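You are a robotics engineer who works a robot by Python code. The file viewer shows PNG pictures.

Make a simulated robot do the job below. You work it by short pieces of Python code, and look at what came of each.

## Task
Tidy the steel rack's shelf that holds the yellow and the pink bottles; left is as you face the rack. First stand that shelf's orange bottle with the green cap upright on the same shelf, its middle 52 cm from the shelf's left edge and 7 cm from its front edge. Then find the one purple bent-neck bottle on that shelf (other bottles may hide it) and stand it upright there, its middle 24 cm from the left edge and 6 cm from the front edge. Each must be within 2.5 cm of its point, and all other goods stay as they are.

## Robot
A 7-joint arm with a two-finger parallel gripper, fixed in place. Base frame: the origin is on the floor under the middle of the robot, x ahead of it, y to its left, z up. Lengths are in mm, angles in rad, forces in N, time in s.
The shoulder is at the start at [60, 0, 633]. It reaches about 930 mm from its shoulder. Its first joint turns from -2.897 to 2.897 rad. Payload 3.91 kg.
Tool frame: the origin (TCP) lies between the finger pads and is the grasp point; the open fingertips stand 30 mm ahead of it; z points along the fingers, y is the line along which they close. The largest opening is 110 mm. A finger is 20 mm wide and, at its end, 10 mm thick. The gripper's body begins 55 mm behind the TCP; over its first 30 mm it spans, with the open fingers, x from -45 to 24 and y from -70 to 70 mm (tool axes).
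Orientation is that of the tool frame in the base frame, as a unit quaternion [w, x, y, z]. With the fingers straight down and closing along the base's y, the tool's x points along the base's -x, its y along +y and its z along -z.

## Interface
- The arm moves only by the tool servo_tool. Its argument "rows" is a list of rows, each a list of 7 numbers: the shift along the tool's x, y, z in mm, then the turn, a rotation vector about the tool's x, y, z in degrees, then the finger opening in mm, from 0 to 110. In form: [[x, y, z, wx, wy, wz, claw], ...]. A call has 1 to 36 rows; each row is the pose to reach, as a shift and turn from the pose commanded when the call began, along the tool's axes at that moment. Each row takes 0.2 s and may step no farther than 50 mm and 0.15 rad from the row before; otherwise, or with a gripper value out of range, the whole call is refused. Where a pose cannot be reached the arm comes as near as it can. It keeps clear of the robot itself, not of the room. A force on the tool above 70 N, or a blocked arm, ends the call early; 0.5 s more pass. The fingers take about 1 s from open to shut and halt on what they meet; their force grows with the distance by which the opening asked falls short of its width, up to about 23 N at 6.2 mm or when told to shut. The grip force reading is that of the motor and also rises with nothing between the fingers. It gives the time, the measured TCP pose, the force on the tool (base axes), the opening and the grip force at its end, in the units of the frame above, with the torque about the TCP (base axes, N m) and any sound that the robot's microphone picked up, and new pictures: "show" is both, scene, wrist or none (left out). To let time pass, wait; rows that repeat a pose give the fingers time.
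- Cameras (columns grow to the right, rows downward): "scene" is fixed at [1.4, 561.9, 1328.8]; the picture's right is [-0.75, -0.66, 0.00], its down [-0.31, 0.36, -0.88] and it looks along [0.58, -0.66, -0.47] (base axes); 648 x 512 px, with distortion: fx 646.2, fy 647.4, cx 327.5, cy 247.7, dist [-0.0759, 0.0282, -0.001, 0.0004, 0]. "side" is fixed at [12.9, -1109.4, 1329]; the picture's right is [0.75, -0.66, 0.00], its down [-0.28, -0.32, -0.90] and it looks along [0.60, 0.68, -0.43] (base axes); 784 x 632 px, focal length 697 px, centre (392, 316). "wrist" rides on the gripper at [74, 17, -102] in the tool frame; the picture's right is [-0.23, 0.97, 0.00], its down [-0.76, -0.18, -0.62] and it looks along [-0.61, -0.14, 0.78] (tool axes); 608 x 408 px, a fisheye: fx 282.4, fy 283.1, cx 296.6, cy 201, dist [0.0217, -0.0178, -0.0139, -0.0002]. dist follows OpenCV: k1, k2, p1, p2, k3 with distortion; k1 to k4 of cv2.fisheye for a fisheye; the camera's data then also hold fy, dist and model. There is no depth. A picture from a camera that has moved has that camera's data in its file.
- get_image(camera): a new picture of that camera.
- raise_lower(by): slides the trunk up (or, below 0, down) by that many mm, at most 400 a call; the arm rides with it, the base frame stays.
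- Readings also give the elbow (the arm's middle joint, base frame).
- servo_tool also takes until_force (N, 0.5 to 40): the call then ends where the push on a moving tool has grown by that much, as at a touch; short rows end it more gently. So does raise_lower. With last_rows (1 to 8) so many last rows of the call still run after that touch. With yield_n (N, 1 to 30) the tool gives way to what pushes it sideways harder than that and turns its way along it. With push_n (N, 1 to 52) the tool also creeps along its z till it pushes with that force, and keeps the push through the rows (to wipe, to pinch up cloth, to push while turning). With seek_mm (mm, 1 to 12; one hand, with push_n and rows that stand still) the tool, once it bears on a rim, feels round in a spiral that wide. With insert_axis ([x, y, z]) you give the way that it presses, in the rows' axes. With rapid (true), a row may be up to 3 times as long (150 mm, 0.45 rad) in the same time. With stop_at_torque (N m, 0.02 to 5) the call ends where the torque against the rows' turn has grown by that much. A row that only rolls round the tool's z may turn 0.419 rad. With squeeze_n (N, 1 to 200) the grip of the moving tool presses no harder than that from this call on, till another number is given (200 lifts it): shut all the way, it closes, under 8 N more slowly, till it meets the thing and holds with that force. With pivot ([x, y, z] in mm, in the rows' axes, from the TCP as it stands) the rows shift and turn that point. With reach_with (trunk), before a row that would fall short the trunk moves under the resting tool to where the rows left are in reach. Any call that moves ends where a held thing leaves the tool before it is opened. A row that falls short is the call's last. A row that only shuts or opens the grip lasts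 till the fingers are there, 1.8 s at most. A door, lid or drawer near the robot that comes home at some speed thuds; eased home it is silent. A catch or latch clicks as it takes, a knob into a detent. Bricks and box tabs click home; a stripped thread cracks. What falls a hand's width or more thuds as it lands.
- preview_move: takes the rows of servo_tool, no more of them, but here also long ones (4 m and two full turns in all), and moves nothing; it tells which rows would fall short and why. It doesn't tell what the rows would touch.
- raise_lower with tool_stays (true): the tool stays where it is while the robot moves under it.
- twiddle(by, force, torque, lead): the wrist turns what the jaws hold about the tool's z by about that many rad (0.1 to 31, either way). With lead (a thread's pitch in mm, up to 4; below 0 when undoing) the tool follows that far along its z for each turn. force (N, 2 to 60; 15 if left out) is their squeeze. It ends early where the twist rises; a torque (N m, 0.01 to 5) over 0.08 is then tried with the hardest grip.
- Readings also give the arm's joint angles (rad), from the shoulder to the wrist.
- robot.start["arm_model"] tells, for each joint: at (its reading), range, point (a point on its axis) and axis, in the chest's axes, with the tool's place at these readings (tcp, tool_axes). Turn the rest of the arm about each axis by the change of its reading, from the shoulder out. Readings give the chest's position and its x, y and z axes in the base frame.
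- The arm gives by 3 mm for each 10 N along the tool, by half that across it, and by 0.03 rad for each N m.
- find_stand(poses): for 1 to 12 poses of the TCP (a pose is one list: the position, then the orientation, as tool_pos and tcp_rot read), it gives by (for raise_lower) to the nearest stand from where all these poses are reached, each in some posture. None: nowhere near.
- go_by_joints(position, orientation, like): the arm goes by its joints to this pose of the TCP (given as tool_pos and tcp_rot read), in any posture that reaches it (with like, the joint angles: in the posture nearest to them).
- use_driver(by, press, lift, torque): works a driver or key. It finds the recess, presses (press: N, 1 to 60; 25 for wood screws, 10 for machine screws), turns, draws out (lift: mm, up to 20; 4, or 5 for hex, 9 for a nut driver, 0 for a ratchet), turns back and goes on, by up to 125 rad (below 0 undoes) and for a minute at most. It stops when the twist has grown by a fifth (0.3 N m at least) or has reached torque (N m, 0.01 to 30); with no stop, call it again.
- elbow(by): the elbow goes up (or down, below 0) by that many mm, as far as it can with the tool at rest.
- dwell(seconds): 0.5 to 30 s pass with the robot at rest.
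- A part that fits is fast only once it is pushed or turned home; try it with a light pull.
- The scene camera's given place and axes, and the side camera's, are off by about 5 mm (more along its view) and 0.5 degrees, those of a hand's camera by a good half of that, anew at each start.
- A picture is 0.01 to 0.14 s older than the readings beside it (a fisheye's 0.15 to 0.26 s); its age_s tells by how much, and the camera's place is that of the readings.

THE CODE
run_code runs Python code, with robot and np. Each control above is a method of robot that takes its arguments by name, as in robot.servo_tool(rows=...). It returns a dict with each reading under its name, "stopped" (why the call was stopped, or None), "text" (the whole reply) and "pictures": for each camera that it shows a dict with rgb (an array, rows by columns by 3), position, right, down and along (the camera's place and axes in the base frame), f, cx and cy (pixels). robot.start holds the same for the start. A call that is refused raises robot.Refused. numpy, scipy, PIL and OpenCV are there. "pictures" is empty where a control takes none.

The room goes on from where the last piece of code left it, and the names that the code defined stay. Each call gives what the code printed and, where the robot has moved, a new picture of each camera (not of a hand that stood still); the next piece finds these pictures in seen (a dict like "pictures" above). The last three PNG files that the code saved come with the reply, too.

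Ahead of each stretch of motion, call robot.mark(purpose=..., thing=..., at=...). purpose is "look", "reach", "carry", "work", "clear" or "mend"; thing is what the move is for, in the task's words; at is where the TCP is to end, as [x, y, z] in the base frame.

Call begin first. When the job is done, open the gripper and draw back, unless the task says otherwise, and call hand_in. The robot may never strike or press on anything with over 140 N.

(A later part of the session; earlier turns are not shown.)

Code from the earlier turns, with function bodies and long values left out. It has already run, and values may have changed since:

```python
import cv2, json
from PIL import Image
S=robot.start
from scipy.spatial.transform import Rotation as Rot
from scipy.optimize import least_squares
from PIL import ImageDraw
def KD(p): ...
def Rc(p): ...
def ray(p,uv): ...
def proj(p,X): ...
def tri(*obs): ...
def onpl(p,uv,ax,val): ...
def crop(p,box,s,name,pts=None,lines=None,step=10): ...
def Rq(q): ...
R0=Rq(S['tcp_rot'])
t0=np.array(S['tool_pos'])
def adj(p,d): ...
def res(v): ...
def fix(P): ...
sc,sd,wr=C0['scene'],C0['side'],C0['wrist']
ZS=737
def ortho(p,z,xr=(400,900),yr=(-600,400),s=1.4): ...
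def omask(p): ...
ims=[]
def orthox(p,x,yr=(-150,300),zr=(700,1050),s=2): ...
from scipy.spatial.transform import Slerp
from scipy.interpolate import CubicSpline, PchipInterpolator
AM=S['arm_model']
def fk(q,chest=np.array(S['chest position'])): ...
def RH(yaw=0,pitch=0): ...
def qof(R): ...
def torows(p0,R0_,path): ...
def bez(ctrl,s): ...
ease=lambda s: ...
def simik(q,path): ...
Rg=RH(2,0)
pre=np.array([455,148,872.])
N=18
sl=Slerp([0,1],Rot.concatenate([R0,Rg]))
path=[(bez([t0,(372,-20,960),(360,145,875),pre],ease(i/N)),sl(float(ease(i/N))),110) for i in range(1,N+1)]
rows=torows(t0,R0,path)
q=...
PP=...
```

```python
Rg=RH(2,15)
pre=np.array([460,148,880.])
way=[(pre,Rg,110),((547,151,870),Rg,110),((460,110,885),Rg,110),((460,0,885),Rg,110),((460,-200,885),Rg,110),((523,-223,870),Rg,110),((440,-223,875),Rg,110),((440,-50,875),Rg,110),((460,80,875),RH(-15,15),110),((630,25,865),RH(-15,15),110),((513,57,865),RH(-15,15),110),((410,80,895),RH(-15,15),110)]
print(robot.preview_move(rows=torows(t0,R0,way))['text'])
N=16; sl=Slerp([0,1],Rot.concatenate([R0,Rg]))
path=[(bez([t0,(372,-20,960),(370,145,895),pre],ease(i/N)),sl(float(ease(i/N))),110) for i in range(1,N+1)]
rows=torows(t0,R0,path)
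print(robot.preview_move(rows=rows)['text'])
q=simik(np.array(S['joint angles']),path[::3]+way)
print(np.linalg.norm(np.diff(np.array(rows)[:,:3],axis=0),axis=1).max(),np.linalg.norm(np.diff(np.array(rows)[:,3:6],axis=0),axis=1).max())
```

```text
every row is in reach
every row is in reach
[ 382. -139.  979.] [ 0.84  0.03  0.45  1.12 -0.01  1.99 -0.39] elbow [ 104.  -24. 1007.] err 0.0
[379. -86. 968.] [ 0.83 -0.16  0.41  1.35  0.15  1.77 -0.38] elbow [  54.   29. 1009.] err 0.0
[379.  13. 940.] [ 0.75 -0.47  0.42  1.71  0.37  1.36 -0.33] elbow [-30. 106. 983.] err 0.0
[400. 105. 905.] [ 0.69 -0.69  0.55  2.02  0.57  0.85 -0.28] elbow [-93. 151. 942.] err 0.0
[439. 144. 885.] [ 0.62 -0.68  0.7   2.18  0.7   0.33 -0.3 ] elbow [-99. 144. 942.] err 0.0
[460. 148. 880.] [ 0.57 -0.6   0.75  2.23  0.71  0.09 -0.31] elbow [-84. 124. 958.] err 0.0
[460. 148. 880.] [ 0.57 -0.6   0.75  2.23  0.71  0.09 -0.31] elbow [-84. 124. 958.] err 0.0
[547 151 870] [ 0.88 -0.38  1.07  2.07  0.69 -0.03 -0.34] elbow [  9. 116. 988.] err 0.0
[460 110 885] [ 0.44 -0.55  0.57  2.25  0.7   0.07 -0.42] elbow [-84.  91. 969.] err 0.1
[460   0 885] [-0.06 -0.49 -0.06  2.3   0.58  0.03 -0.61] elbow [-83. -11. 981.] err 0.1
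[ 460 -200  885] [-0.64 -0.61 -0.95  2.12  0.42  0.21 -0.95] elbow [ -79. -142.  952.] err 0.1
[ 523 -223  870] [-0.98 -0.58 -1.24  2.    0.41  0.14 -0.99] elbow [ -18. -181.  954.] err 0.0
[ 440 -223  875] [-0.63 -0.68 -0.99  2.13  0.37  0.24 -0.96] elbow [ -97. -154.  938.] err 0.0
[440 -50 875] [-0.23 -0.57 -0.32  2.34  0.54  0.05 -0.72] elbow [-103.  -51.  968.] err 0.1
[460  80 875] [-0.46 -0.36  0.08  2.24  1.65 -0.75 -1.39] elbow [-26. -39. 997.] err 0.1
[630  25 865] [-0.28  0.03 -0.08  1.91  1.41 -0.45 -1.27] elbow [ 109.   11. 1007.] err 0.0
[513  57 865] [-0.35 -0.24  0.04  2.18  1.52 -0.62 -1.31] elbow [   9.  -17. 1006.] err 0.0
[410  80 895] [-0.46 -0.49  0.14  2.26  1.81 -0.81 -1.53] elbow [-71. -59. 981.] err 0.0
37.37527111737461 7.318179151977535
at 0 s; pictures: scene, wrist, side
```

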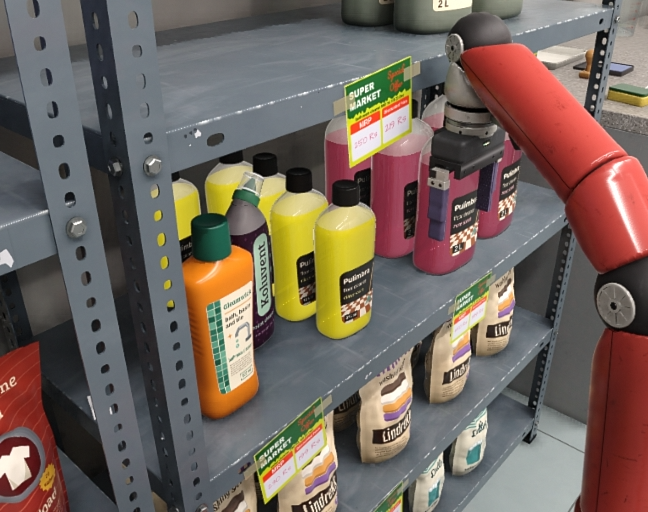

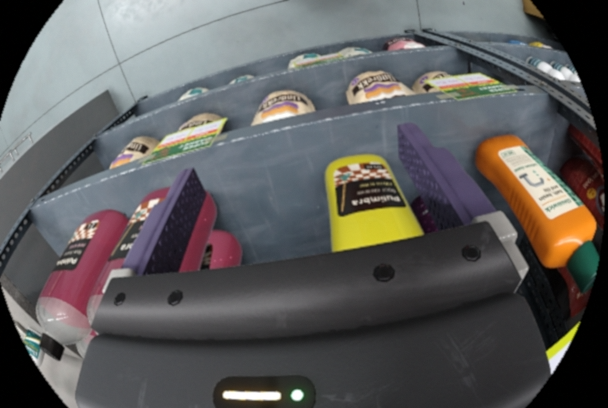

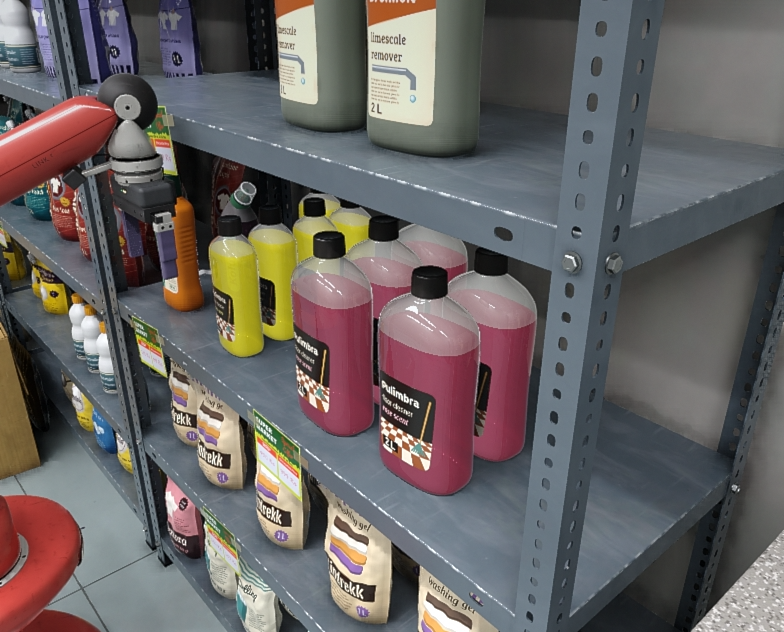

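```python
CMD=[t0.copy(),R0]
def go(path,**kw):
    r=robot.servo_tool(rows=torows(CMD[0],CMD[1],path),**kw)
    if r['stopped']: CMD[:]=[np.array(r['tool_pos']),Rq(r['tcp_rot'])]
    else: CMD[:]=[np.array(path[-1][0],float),path[-1][1]]
    print(r['text']); print('stopped',r['stopped'],'cmd',CMD[0],'roterr',np.degrees((Rq(r['tcp_rot'])*path[-1][1].inv()).as_rotvec()))
    return r
robot.mark(purpose='reach',thing='orange bottle with the green cap',at=[547,151,870])
r=go(path)
```

```text
time: 6.3
tool_pos: [459.1, 149.1, 881.4]
tcp_rot: [0.608, -0.015, 0.794, 0.01]
wrist_force: [-0.2, -0.6, 0.5]
moment: [0.0, -0.02, 0.02]
width: 110.0
grasp_force: 0.0
joint angles: [0.253, -0.473, 0.586, 2.22, -1.143, 0.18, 1.452]
elbow: [-74.2, 55.3, 979.5]
joints allow a turn about the tool's z of: [0.0, -4.712]
trunk travel left (down, up): [-188.0, 2.0]
chest position: [-0.1, 1.0, 633.4]
chest axes: [[1.0, 0.0, 0.0001], [0.0, 1.0, -0.0019], [-0.0001, 0.0019, 1.0]]
stopped None cmd [460. 148. 880.] roterr [-0.14  0.11  0.06]
at 6 s; pictures: scene, wrist, side
```

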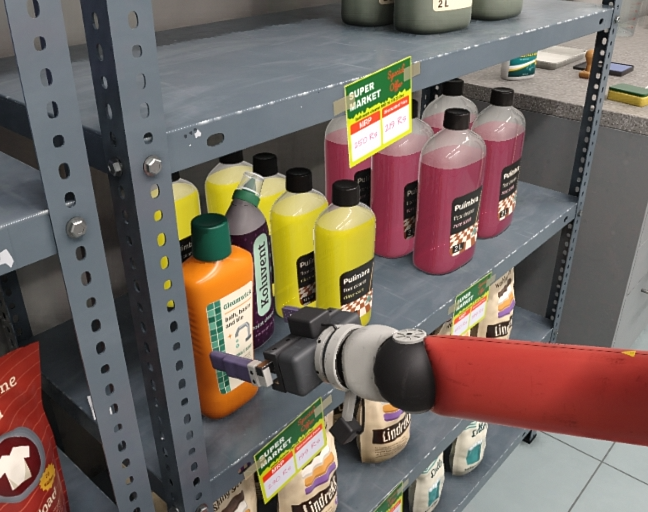

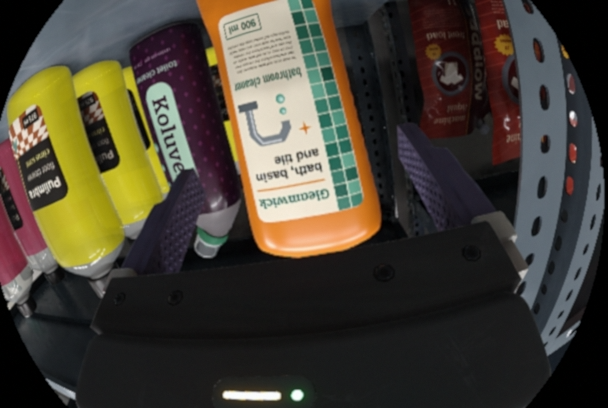

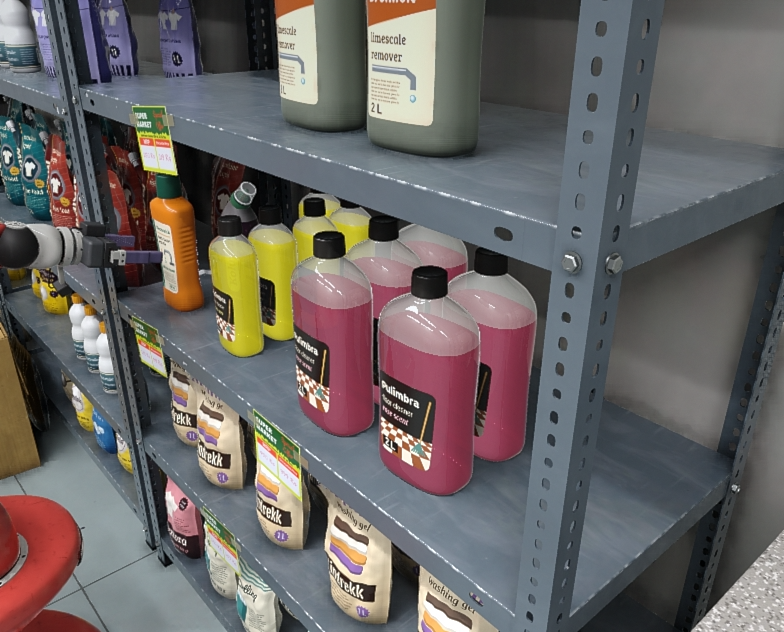

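```python
C1=fix(seen)
orthox(C1['wrist'],538,yr=(50,250),zr=(700,1000),s=3).save('a.png')
orthox(C1['wrist'],630,yr=(-150,150),zr=(700,1050),s=3).save('b.png')
crop(C1['side'],(120,160,270,320),7,'c.png',pts=[(547,151,1007),(547,151,962),(547,151,737)])
```

```text
at 6 s; pictures: a.png, b.png, c.png
```

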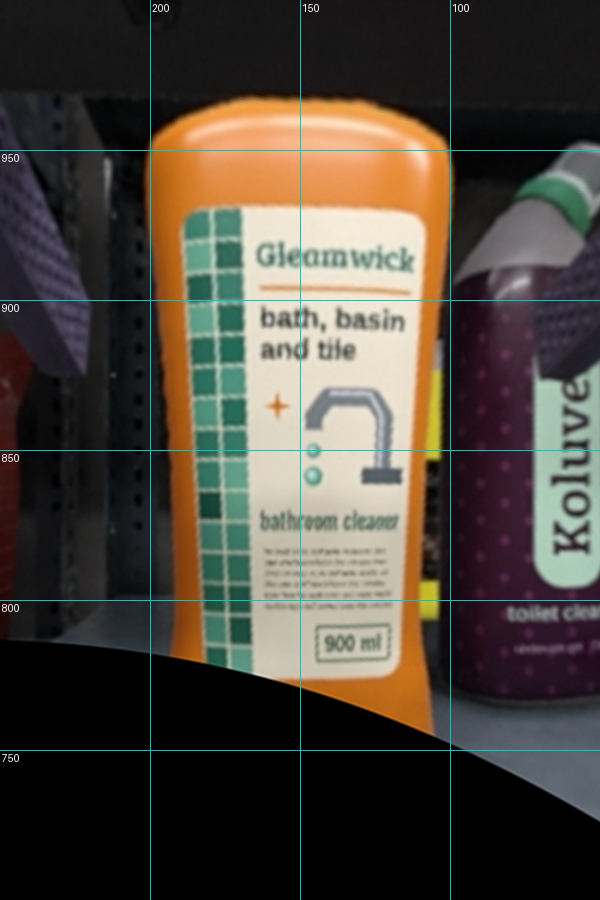

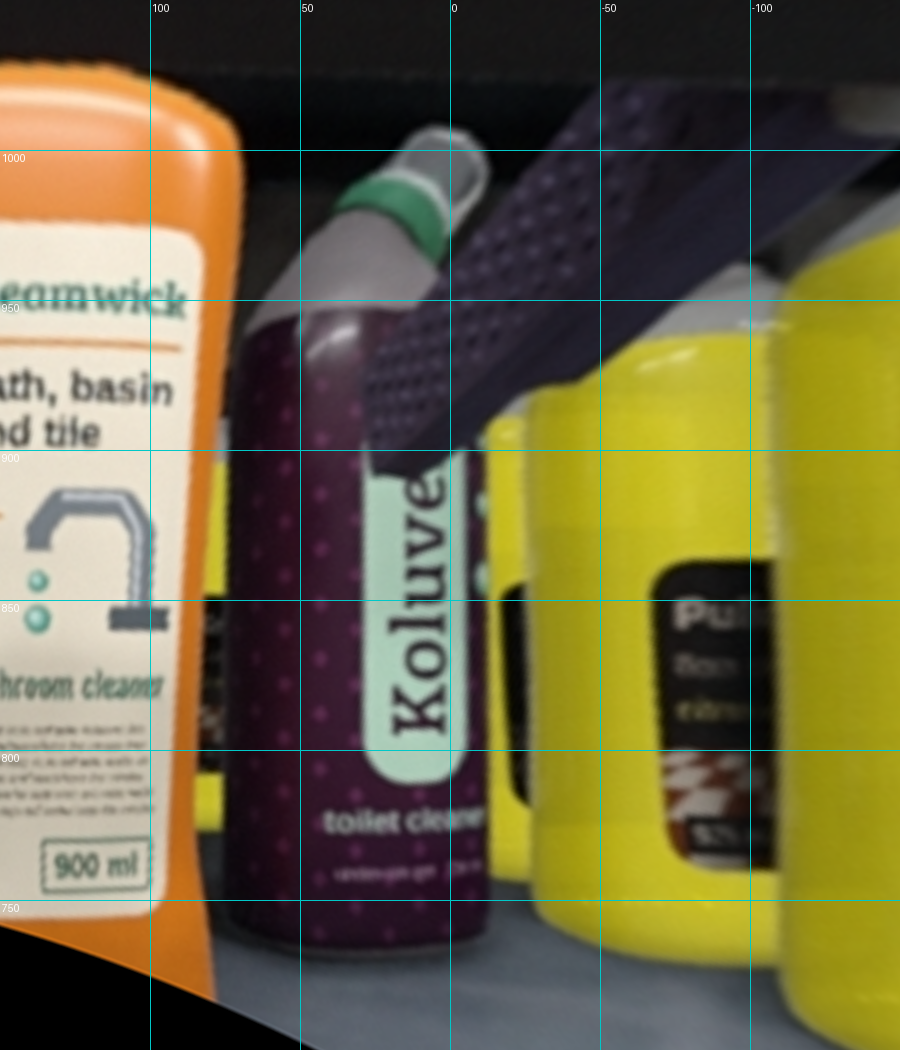

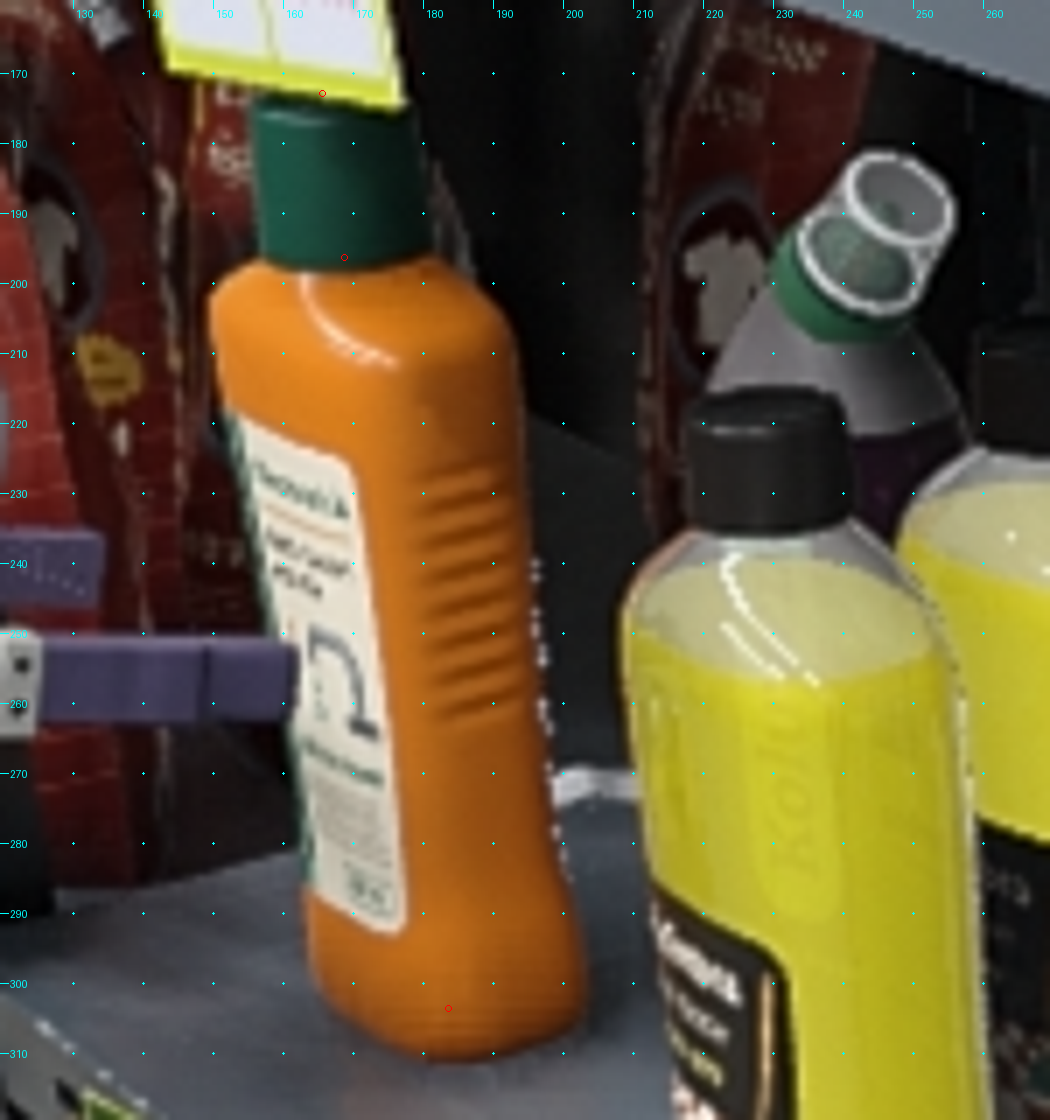

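```python
g=np.array([548,149.8,865.]); a=CMD[0].copy()
path=[(bez([a,(490,149.3,872),g],ease(i/6)),Rg,110) for i in range(1,7)]+[(g,Rg,110),(g,Rg,0)]
r=go(path)
```

```text
time: 9.2
tool_pos: [547.9, 150.0, 864.8]
tcp_rot: [0.61, -0.011, 0.792, 0.011]
wrist_force: [0.0, -1.2, -0.5]
mean force: [0.05, -0.63, 0.11]
moment: [0.05, -0.04, 0.04]
width: 92.3
grasp_force: 23.1
joint angles: [0.393, -0.192, 0.742, 2.079, -1.785, 0.264, 2.009]
elbow: [27.1, 38.6, 1006.0]
joints allow a turn about the tool's z of: [1.047, -1.92]
trunk travel left (down, up): [-188.0, 2.0]
chest position: [0.1, 1.6, 631.9]
chest axes: [[1.0, -0.0001, -0.0009], [0.0001, 1.0, -0.0017], [0.0009, 0.0017, 1.0]]
stopped None cmd [548.  149.8 865. ] roterr [ 0.24 -0.2  -0.23]
at 9 s; pictures: scene, wrist, side
```

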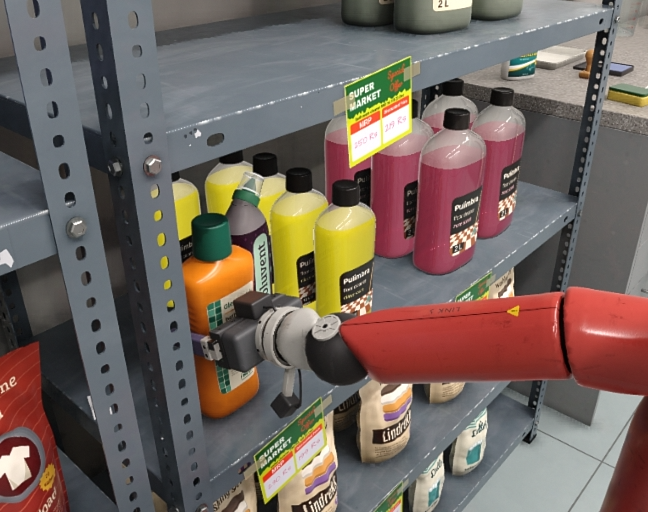

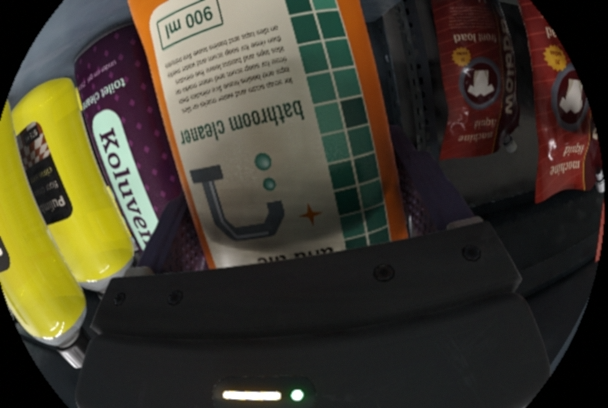

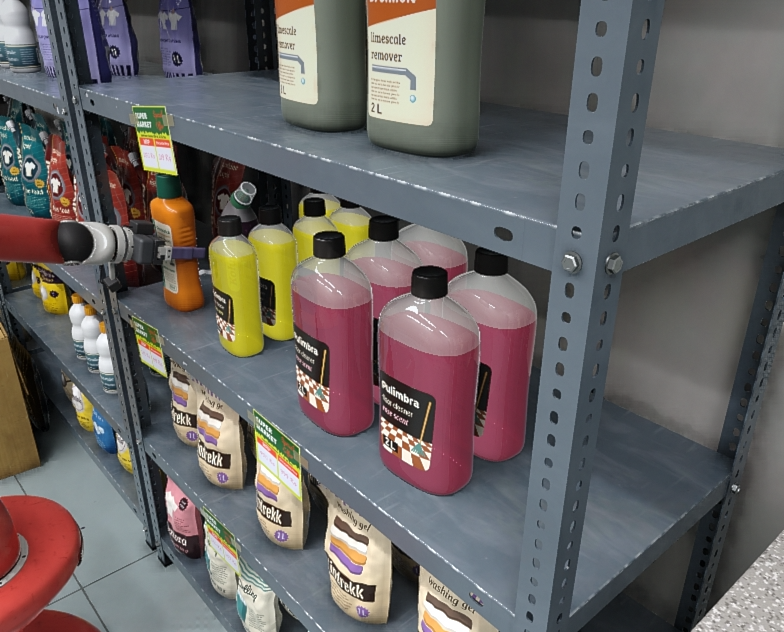

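```python
robot.mark(purpose='carry',thing='orange bottle with the green cap',at=[523,-223,865])
path=[(np.array(p,float),Rg,0) for p in [(548,149.8,869),(547,149.8,877),(541,149,884),(526,145,886),(507,137,886),(492,126,886),(485,118,886)]]
r=go(path)
```

```text
time: 11.1
tool_pos: [485.0, 117.2, 886.8]
tcp_rot: [0.609, -0.014, 0.793, 0.011]
wrist_force: [-0.2, -0.9, -9.3]
moment: [0.02, -0.01, 0.01]
width: 92.3
grasp_force: 23.3
joint angles: [0.227, -0.412, 0.475, 2.194, -1.269, 0.127, 1.494]
elbow: [-51.5, 44.8, 988.7]
joints allow a turn about the tool's z of: [0.873, -4.712]
trunk travel left (down, up): [-188.0, 2.0]
chest position: [0.1, 1.9, 631.9]
chest axes: [[1.0, 0.0, -0.001], [0.0, 1.0, -0.002], [0.001, 0.002, 1.0]]
stopped None cmd [485. 118. 886.] roterr [ 0.02 -0.05  0.04]
at 11 s; pictures: scene, wrist, side
```

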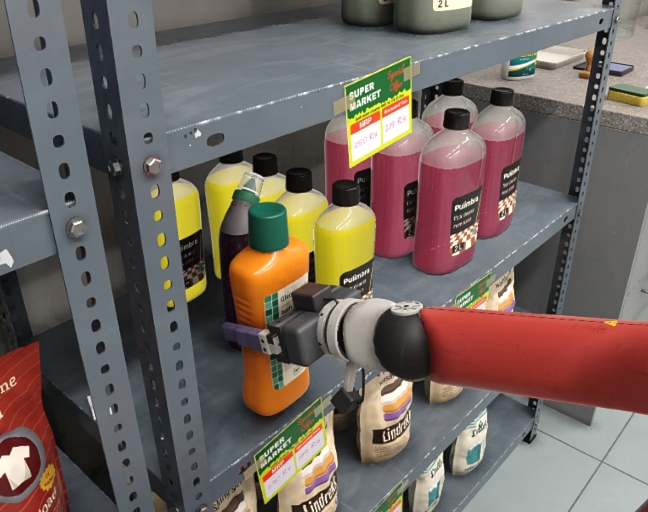

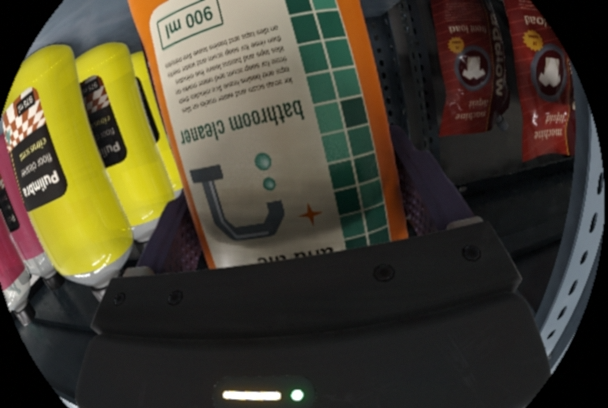

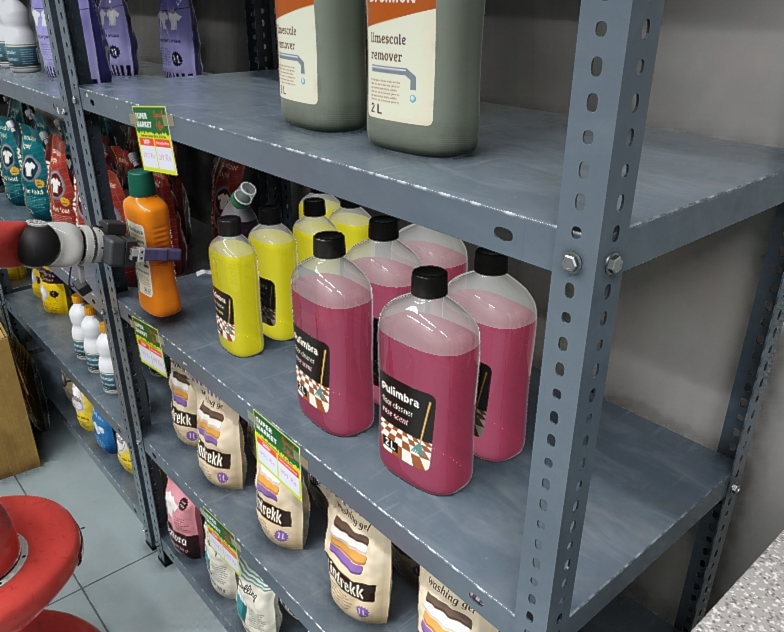

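```python
def trap(s,a=.25):
    s=np.clip(s,0,1); v=1/(1-a)
    return v*s*s/(2*a) if s<a else (1-v*(1-s)**2/(2*a) if s>1-a else v*(s-a/2))
def spline(wps,N):
    W=np.array(wps,float); d=np.r_[0,np.cumsum(np.linalg.norm(np.diff(W[:,:3],axis=0),axis=1))]
    f=PchipInterpolator(d,W); return [f(d[-1]*trap(i/N)) for i in range(1,N+1)]
def mk(wps,N): return [(w[:3],RH(w[3],w[4]),w[5]) for w in spline(wps,N)]
path=mk([(*CMD[0],2,15,0),(462,60,885,2,15,0),(456,-20,883,1.5,15,0),(456,-140,883,1,15,0),(463,-200,882,0.3,15,0),(488,-221,880,0,15,0),(514,-223,877,0,15,0),(523,-223,872,0,15,0)],22)
print(robot.preview_move(rows=torows(*CMD,path))['text'])
r=go(path)
```

```text
every row is in reach
time: 16.5
tool_pos: [522.1, -223.0, 873.2]
tcp_rot: [0.609, 0.0, 0.793, 0.001]
wrist_force: [-0.4, -0.1, -9.0]
moment: [0.01, -0.03, 0.03]
width: 92.3
grasp_force: 23.4
joint angles: [-1.093, -0.77, -1.154, 2.002, -1.141, 0.243, 0.469]
elbow: [-26.7, -236.7, 914.0]
joints allow a turn about the tool's z of: [4.712, -3.665]
trunk travel left (down, up): [-188.0, 2.0]
chest position: [1.1, -1.1, 633.3]
chest axes: [[1.0, 0.0, -0.0013], [0.0, 1.0, 0.0014], [0.0013, -0.0014, 1.0]]
stopped None cmd [ 523. -223.  872.] roterr [ 0.09 -0.05  0.07]
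at 16 s; pictures: scene, wrist, side
```

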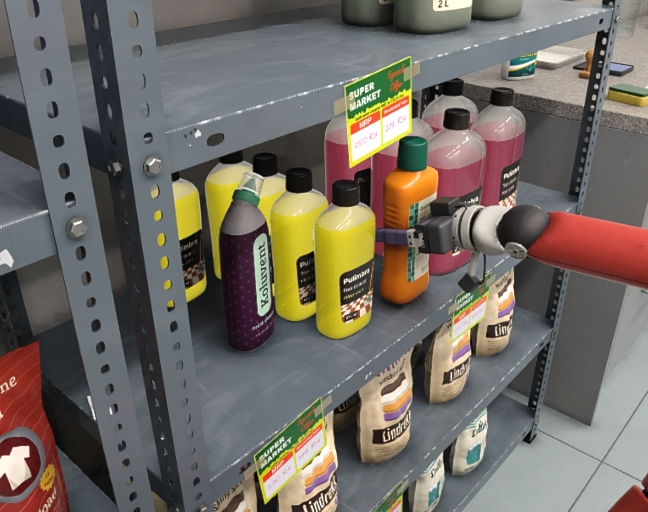

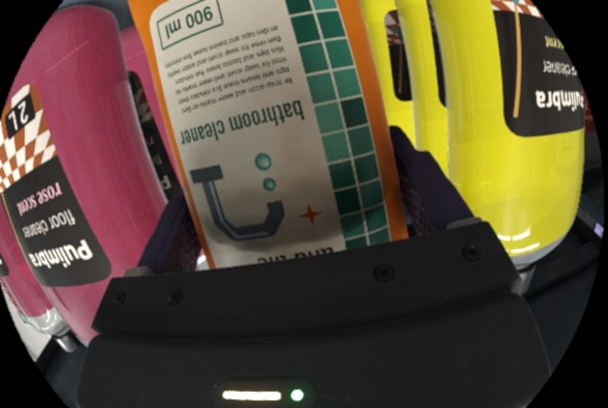

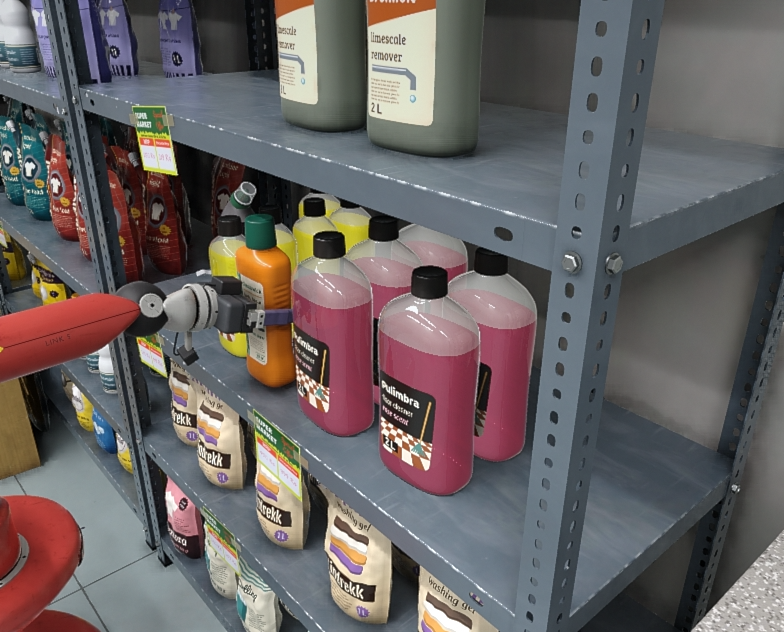

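```python
C2=fix(seen)
Rp=RH(0,15)
r=go([(np.array([523.5,-223,z]),Rp,0) for z in (869,866.5,864.5,863,862,861,860)],until_force=7)
crop(C2['scene'],(190,160,330,360),6,'a.png')
Image.fromarray(np.hstack([np.array(ortho(p,ZS,xr=(500,750),yr=(-150,150),s=2.5)) for p in (C2['scene'],C1['wrist'])])).save('b.png')
```

```text
time: 18.5
tool_pos: [521.3, -222.5, 865.0]
tcp_rot: [0.609, 0.0, 0.793, 0.002]
wrist_force: [0.0, 0.9, -5.1]
moment: [0.03, -0.01, 0.0]
width: 92.3
grasp_force: 22.8
joint angles: [-1.082, -0.75, -1.173, 2.021, -1.148, 0.202, 0.485]
elbow: [-21.5, -230.8, 916.8]
joints allow a turn about the tool's z of: [4.712, -3.665]
trunk travel left (down, up): [-188.0, 2.0]
chest position: [0.8, -0.9, 633.2]
chest axes: [[1.0, 0.0001, -0.0008], [-0.0001, 1.0, 0.0011], [0.0008, -0.0011, 1.0]]
stopped in row 7: the force on the tool changed by as much as was asked; the commanded pose now lies on the row's line, as far along as the tool got
stopped stopped in row 7: the force on the tool changed by as much as was asked; the commanded pose now lies on the row's line, as far along as the tool got cmd [ 521.3 -222.5  865. ] roterr [ 0.18 -0.05  0.14]
at 18 s; pictures: scene, wrist, side, a.png, b.png
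```

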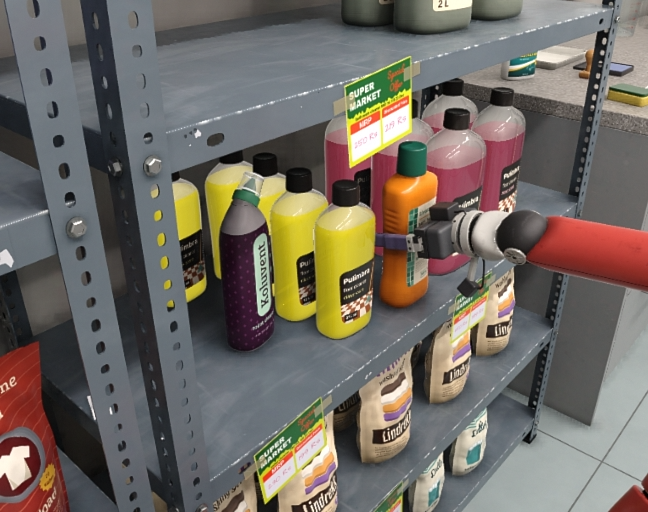

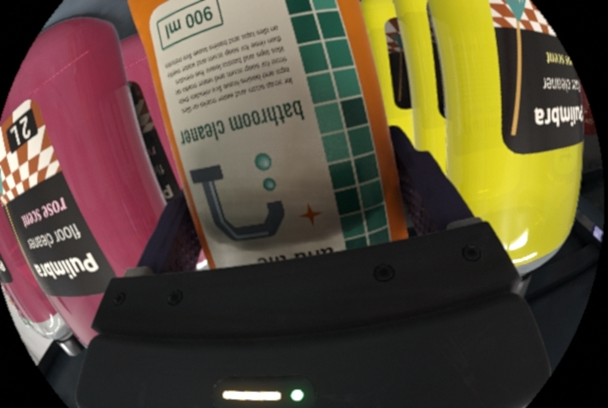

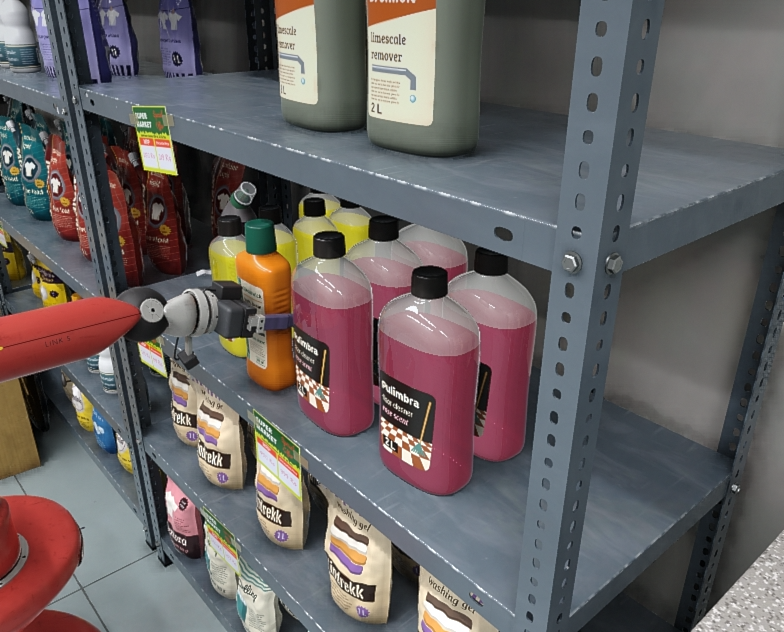

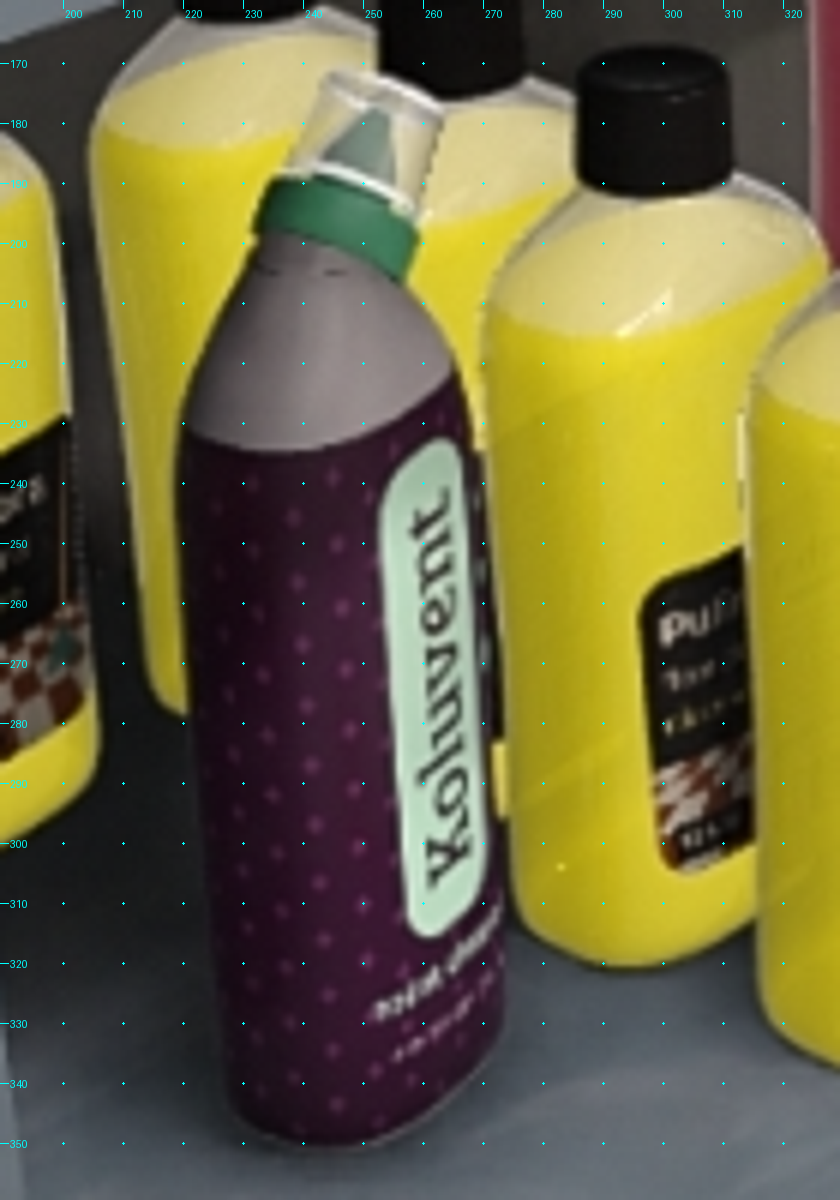

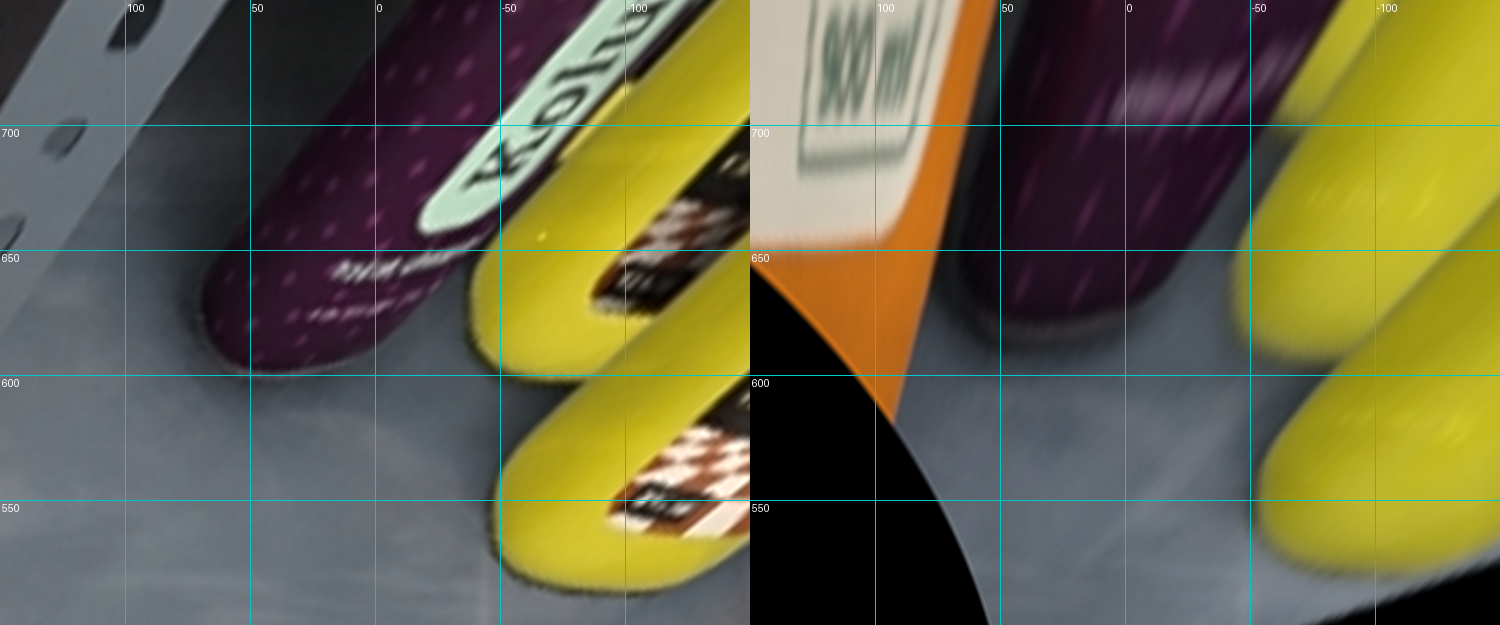

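```python
C3=fix(seen)
CMD[:]=[np.array([522.7,-223,864.3]),Rp]
print('body',onpl(sc,(461,179),0,358),onpl(sc,(503,158),0,358),onpl(sd,(144,222),0,358),onpl(sd,(112.5,202.5),0,358))
print('carrier',onpl(sc,(442,190),0,371),onpl(sd,(157,232),0,371),'step',onpl(sc,(439.5,222),0,372),onpl(sd,(163.5,261.5),0,372),'tip',onpl(sc,(440,241),0,372),onpl(sd,(164,279),0,372))
def sup(c,a,b,psi,n=2.4,z=860):
    t=np.linspace(0,2*np.pi,90); u=b*np.sign(np.cos(t))*abs(np.cos(t))**(2/n); v=a*np.sign(np.sin(t))*abs(np.sin(t))**(2/n)
    s,k=np.sin(np.radians(psi)),np.cos(np.radians(psi))
    return np.c_[c[0]+k*u-s*v,c[1]+s*u+k*v,np.full(len(t),z)]
w1=C1['wrist']
def ln(p,uv=None,X=None):
    o=np.array(p['position'])
    d=ray(p,uv)[1] if X is None else np.array(X)-o
    return o[:2],d[:2]/np.linalg.norm(d[:2])
LP=[ln(sc,(220,270)),ln(sc,(222.5,295)),ln(sc,(270.3,262)),ln(sc,(272.3,290)),ln(w1,X=(630,74.7,850)),ln(w1,X=(630,-12.7,850))]
LY2=[ln(sc,(271,250)),ln(w1,X=(630,-26,850)),ln(sd,(297,262))]
LY1=[ln(sc,(314,255)),ln(sc,(373.8,255)),ln(w1,X=(630,-108,850)),ln(sd,(211.5,285)),ln(sd,(259.5,285)),ln(wr,(329.5,230)),ln(wr,(420,227))]
base=np.array([onpl(sc,uv,2,739) for uv in [(229,345),(234,348.7),(245,350.6),(255,348.5),(263,343.5),(269,338.3),(272.5,333)]])
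s=4; im=Image.new('RGB',(1200,1000),'white'); d=ImageDraw.Draw(im)
T=lambda p:((130-p[1])*s,(730-p[0])*s)
for y in range(-150,150,50): d.line([T((730,y)),T((480,y))],fill='lightgray'); d.text(T((728,y)),str(y),fill='black')
for x in range(500,750,50): d.line([T((x,130)),T((x,-170))],fill='lightgray'); d.text(T((x,128)),str(x),fill='black')
for L,c in ((LP,'purple'),(LY2,'orange'),(LY1,'green')):
    for o_,dd in L: d.line([T(o_),T(o_+2500*dd)],fill=c)
for p in base: x,y=T(p); d.ellipse([x-3,y-3,x+3,y+3],fill='purple')
x,y=T((634.4,.9)); d.ellipse([x-3,y-3,x+3,y+3],fill='red')
for sh in (sup((629,29),42,28,12),sup((626.7,-80.8),45,31,0,2.6),sup((543,-89.8),45,31,0,2.6)): d.line([T(p) for p in sh],fill='blue')
im.save('a.png')
print(tri((sc,(261,315.7)),(w1,proj(w1,(630,11,789))[0])))
```

```text
body [ 358.   -86.6 1036.2] [ 358.  -194.1 1033.5] [ 358.  -201.3 1035.9] [ 358.   -91.5 1038.9]
carrier [ 371.   -66.2 1024.6] [ 371.  -208.6 1020.7] step [372.  -68.8 980.3] [ 372.  -213.6  978.8] tip [372.  -74.3 951.5] [ 372.  -206.1  950.1]
(array([595.5,  33. , 793.6]), [3.5, 3.5])
at 18 s; pictures: a.png
```

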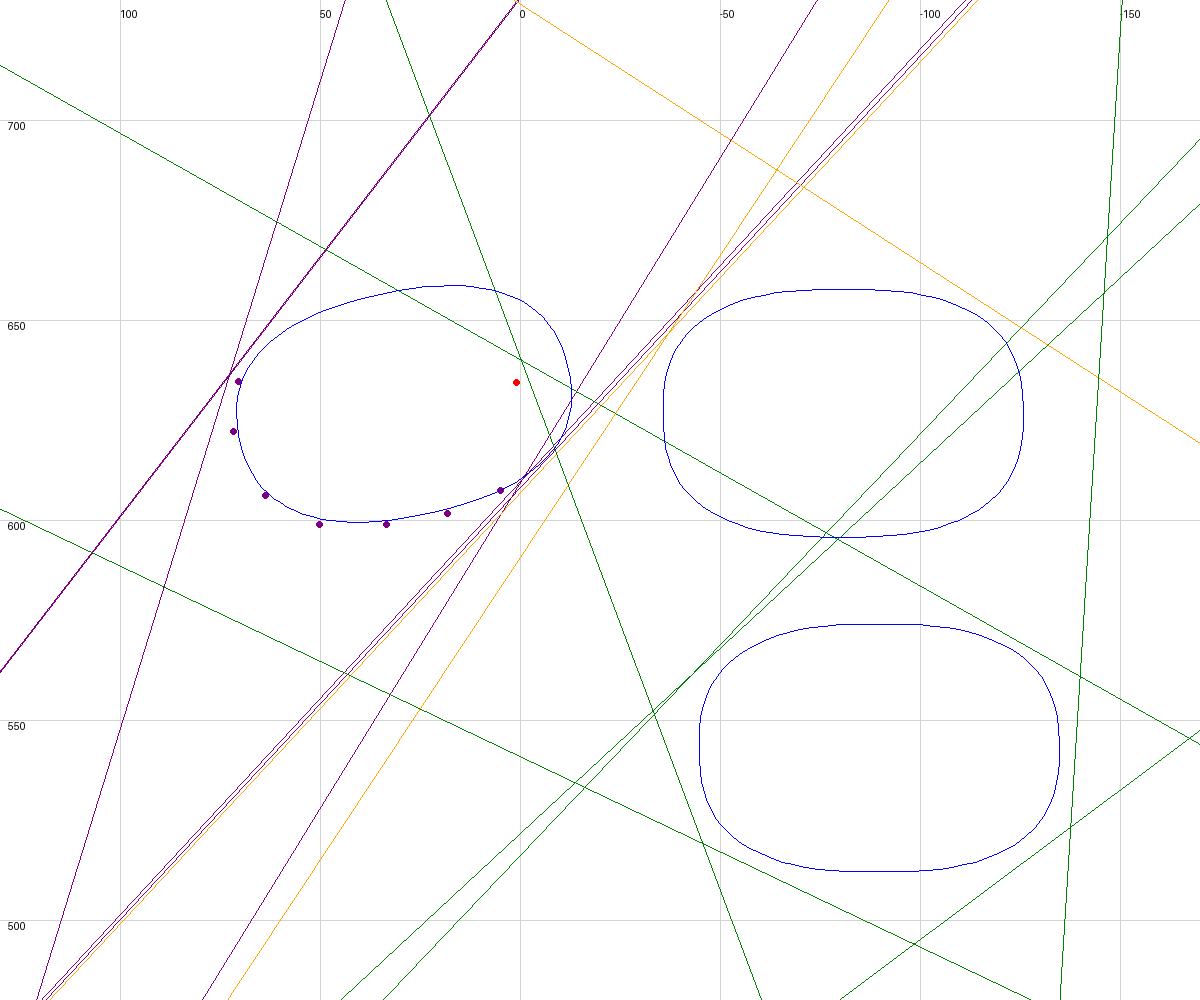

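```python
robot.mark(purpose='clear',thing='orange bottle with the green cap',at=[447,-222,872])
a=CMD[0].copy()
path=[(a,Rp,110)]+mk([(*a,0,15,110),(447,-222,872,0,15,110)],5)
r=go(path)
```

```text
time: 21.5
tool_pos: [448.4, -221.5, 873.0]
tcp_rot: [0.609, 0.0, 0.793, 0.002]
wrist_force: [-0.2, -0.2, 0.8]
moment: [0.02, 0.02, 0.03]
width: 110.3
grasp_force: 0.0
joint angles: [-0.897, -0.918, -0.963, 2.138, -1.084, 0.34, 0.389]
elbow: [-93.5, -240.6, 876.6]
joints allow a turn about the tool's z of: [4.712, -3.491]
trunk travel left (down, up): [-188.0, 2.0]
chest position: [0.7, 0.2, 632.5]
chest axes: [[1.0, 0.0, 0.0002], [0.0, 1.0, 0.0009], [-0.0002, -0.0009, 1.0]]
stopped None cmd [ 447. -222.  872.] roterr [ 0.18 -0.05  0.14]
at 22 s; pictures: scene, wrist, side
```

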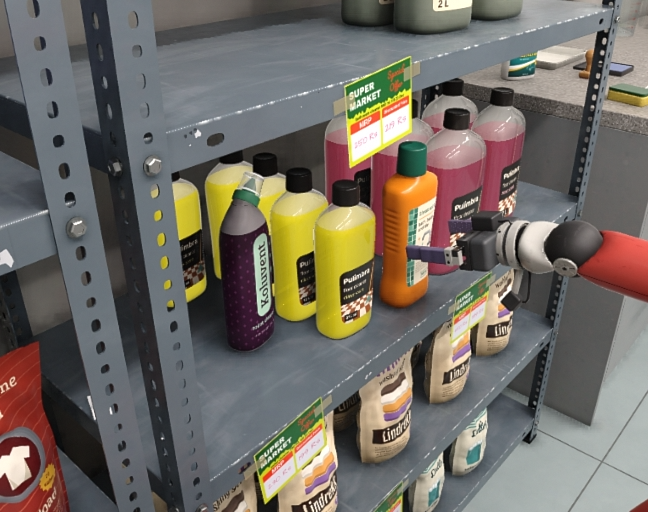

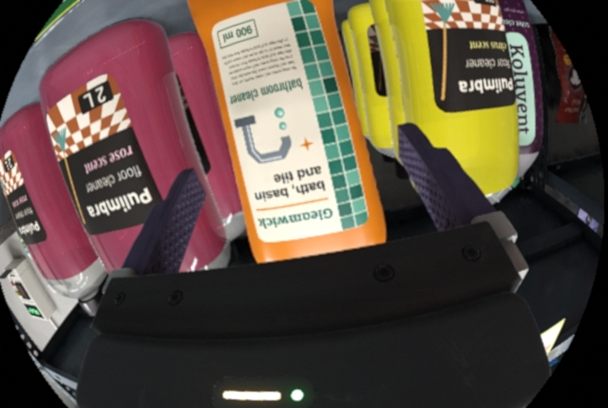

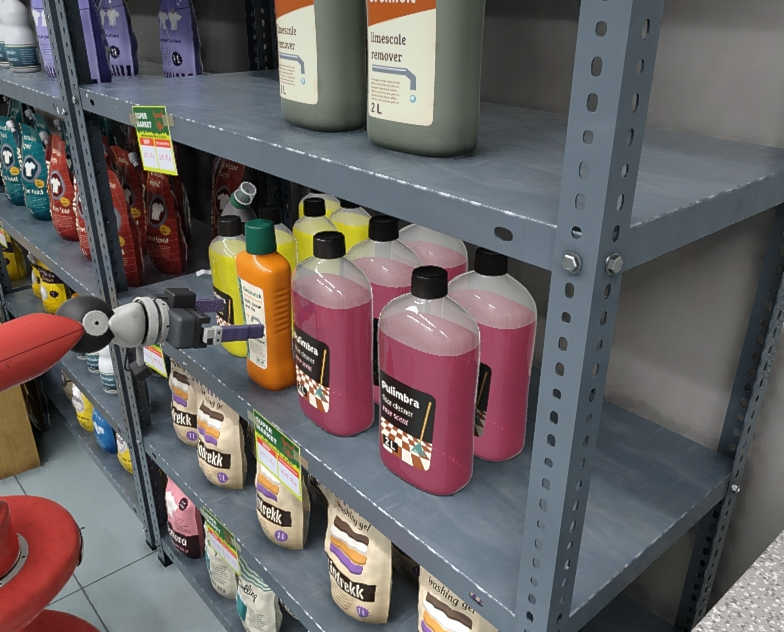

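```python
C4=fix(seen)
print('orange cap',tri((C4['scene'],(413,145)),(C4['side'],(259.3,223))))
robot.mark(purpose='reach',thing='purple bent-neck bottle',at=[620,32,865])
path=mk([(*CMD[0],0,15,110),(444,-110,874,-1,15,110),(448,-10,875,-4,15,102),(468,36,875,-6,15,98),(500,44,873,-6,15,98),(545,40,870,-6,15,98)],15)
path=[(p,R,110 if i<5 else (106 if i==5 else (102 if i==6 else 98))) for i,(p,R,c) in enumerate(path)]
pv=robot.preview_move(rows=torows(*CMD,path))['text'];print(pv)
if 'every row' in pv: r=go(path)
```

```text
orange cap (array([ 521.8, -224.1, 1005.6]), [0.3, 0.3])
every row is in reach
time: 26.0
tool_pos: [545.1, 39.9, 870.6]
tcp_rot: [0.608, 0.039, 0.792, -0.032]
wrist_force: [0.7, -0.3, -0.1]
moment: [0.01, -0.03, 0.0]
width: 98.4
grasp_force: 0.0
joint angles: [-0.232, -0.22, -0.024, 2.14, -1.82, 0.309, 1.908]
elbow: [17.3, -9.7, 1006.0]
joints allow a turn about the tool's z of: [1.047, -5.76]
trunk travel left (down, up): [-188.0, 2.0]
chest position: [-0.2, 0.0, 631.6]
chest axes: [[1.0, 0.0, -0.0006], [0.0, 1.0, -0.0012], [0.0006, 0.0012, 1.0]]
stopped None cmd [545.  40. 870.] roterr [-0.19 -0.02  0.22]
at 26 s; pictures: scene, wrist, side
```

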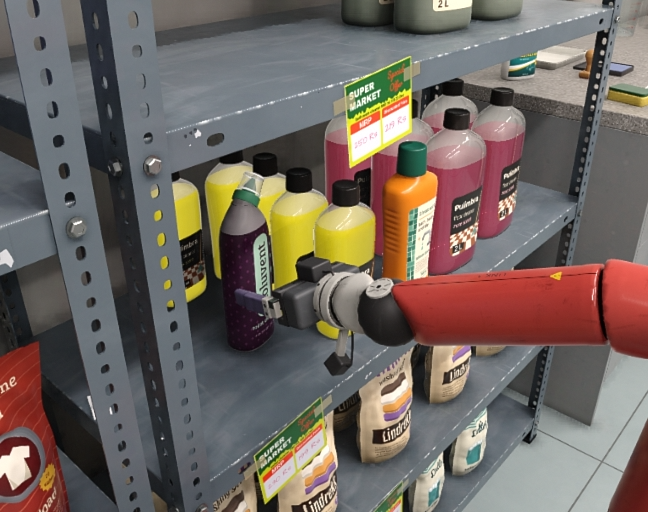

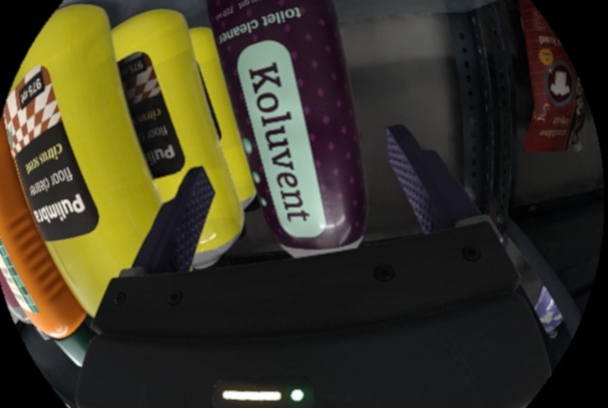

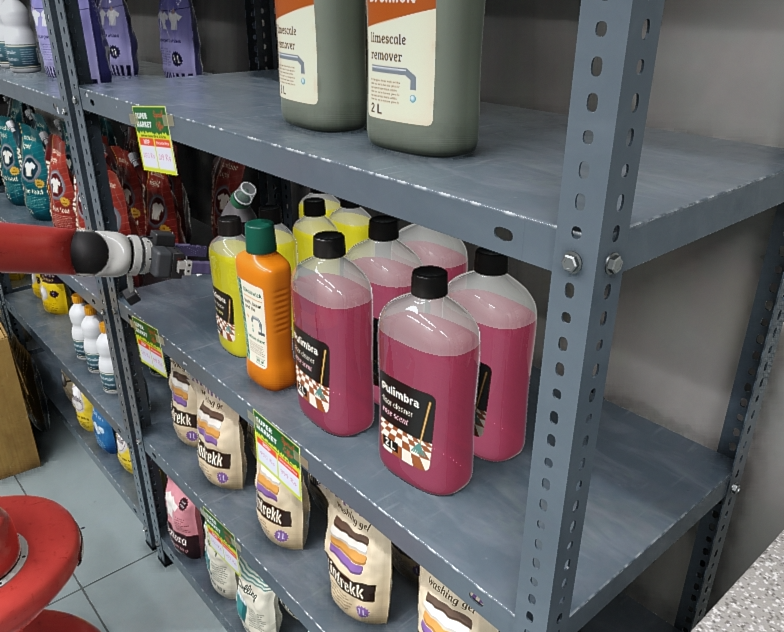

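```python
C5=fix(seen); w5=C5['wrist']
w5b=dict(w5); w5b['rgb']=(255*(w5['rgb']/255.)**.6).astype(np.uint8)
orthox(w5b,620,yr=(-100,150),zr=(750,1000),s=4).save('a.png')
orthox(C4['wrist'],620,yr=(-100,150),zr=(750,1000),s=4).save('b.png')
print(w5['position'])
```

```text
[433.57  68.04 825.64]
at 26 s; pictures: a.png, b.png
```

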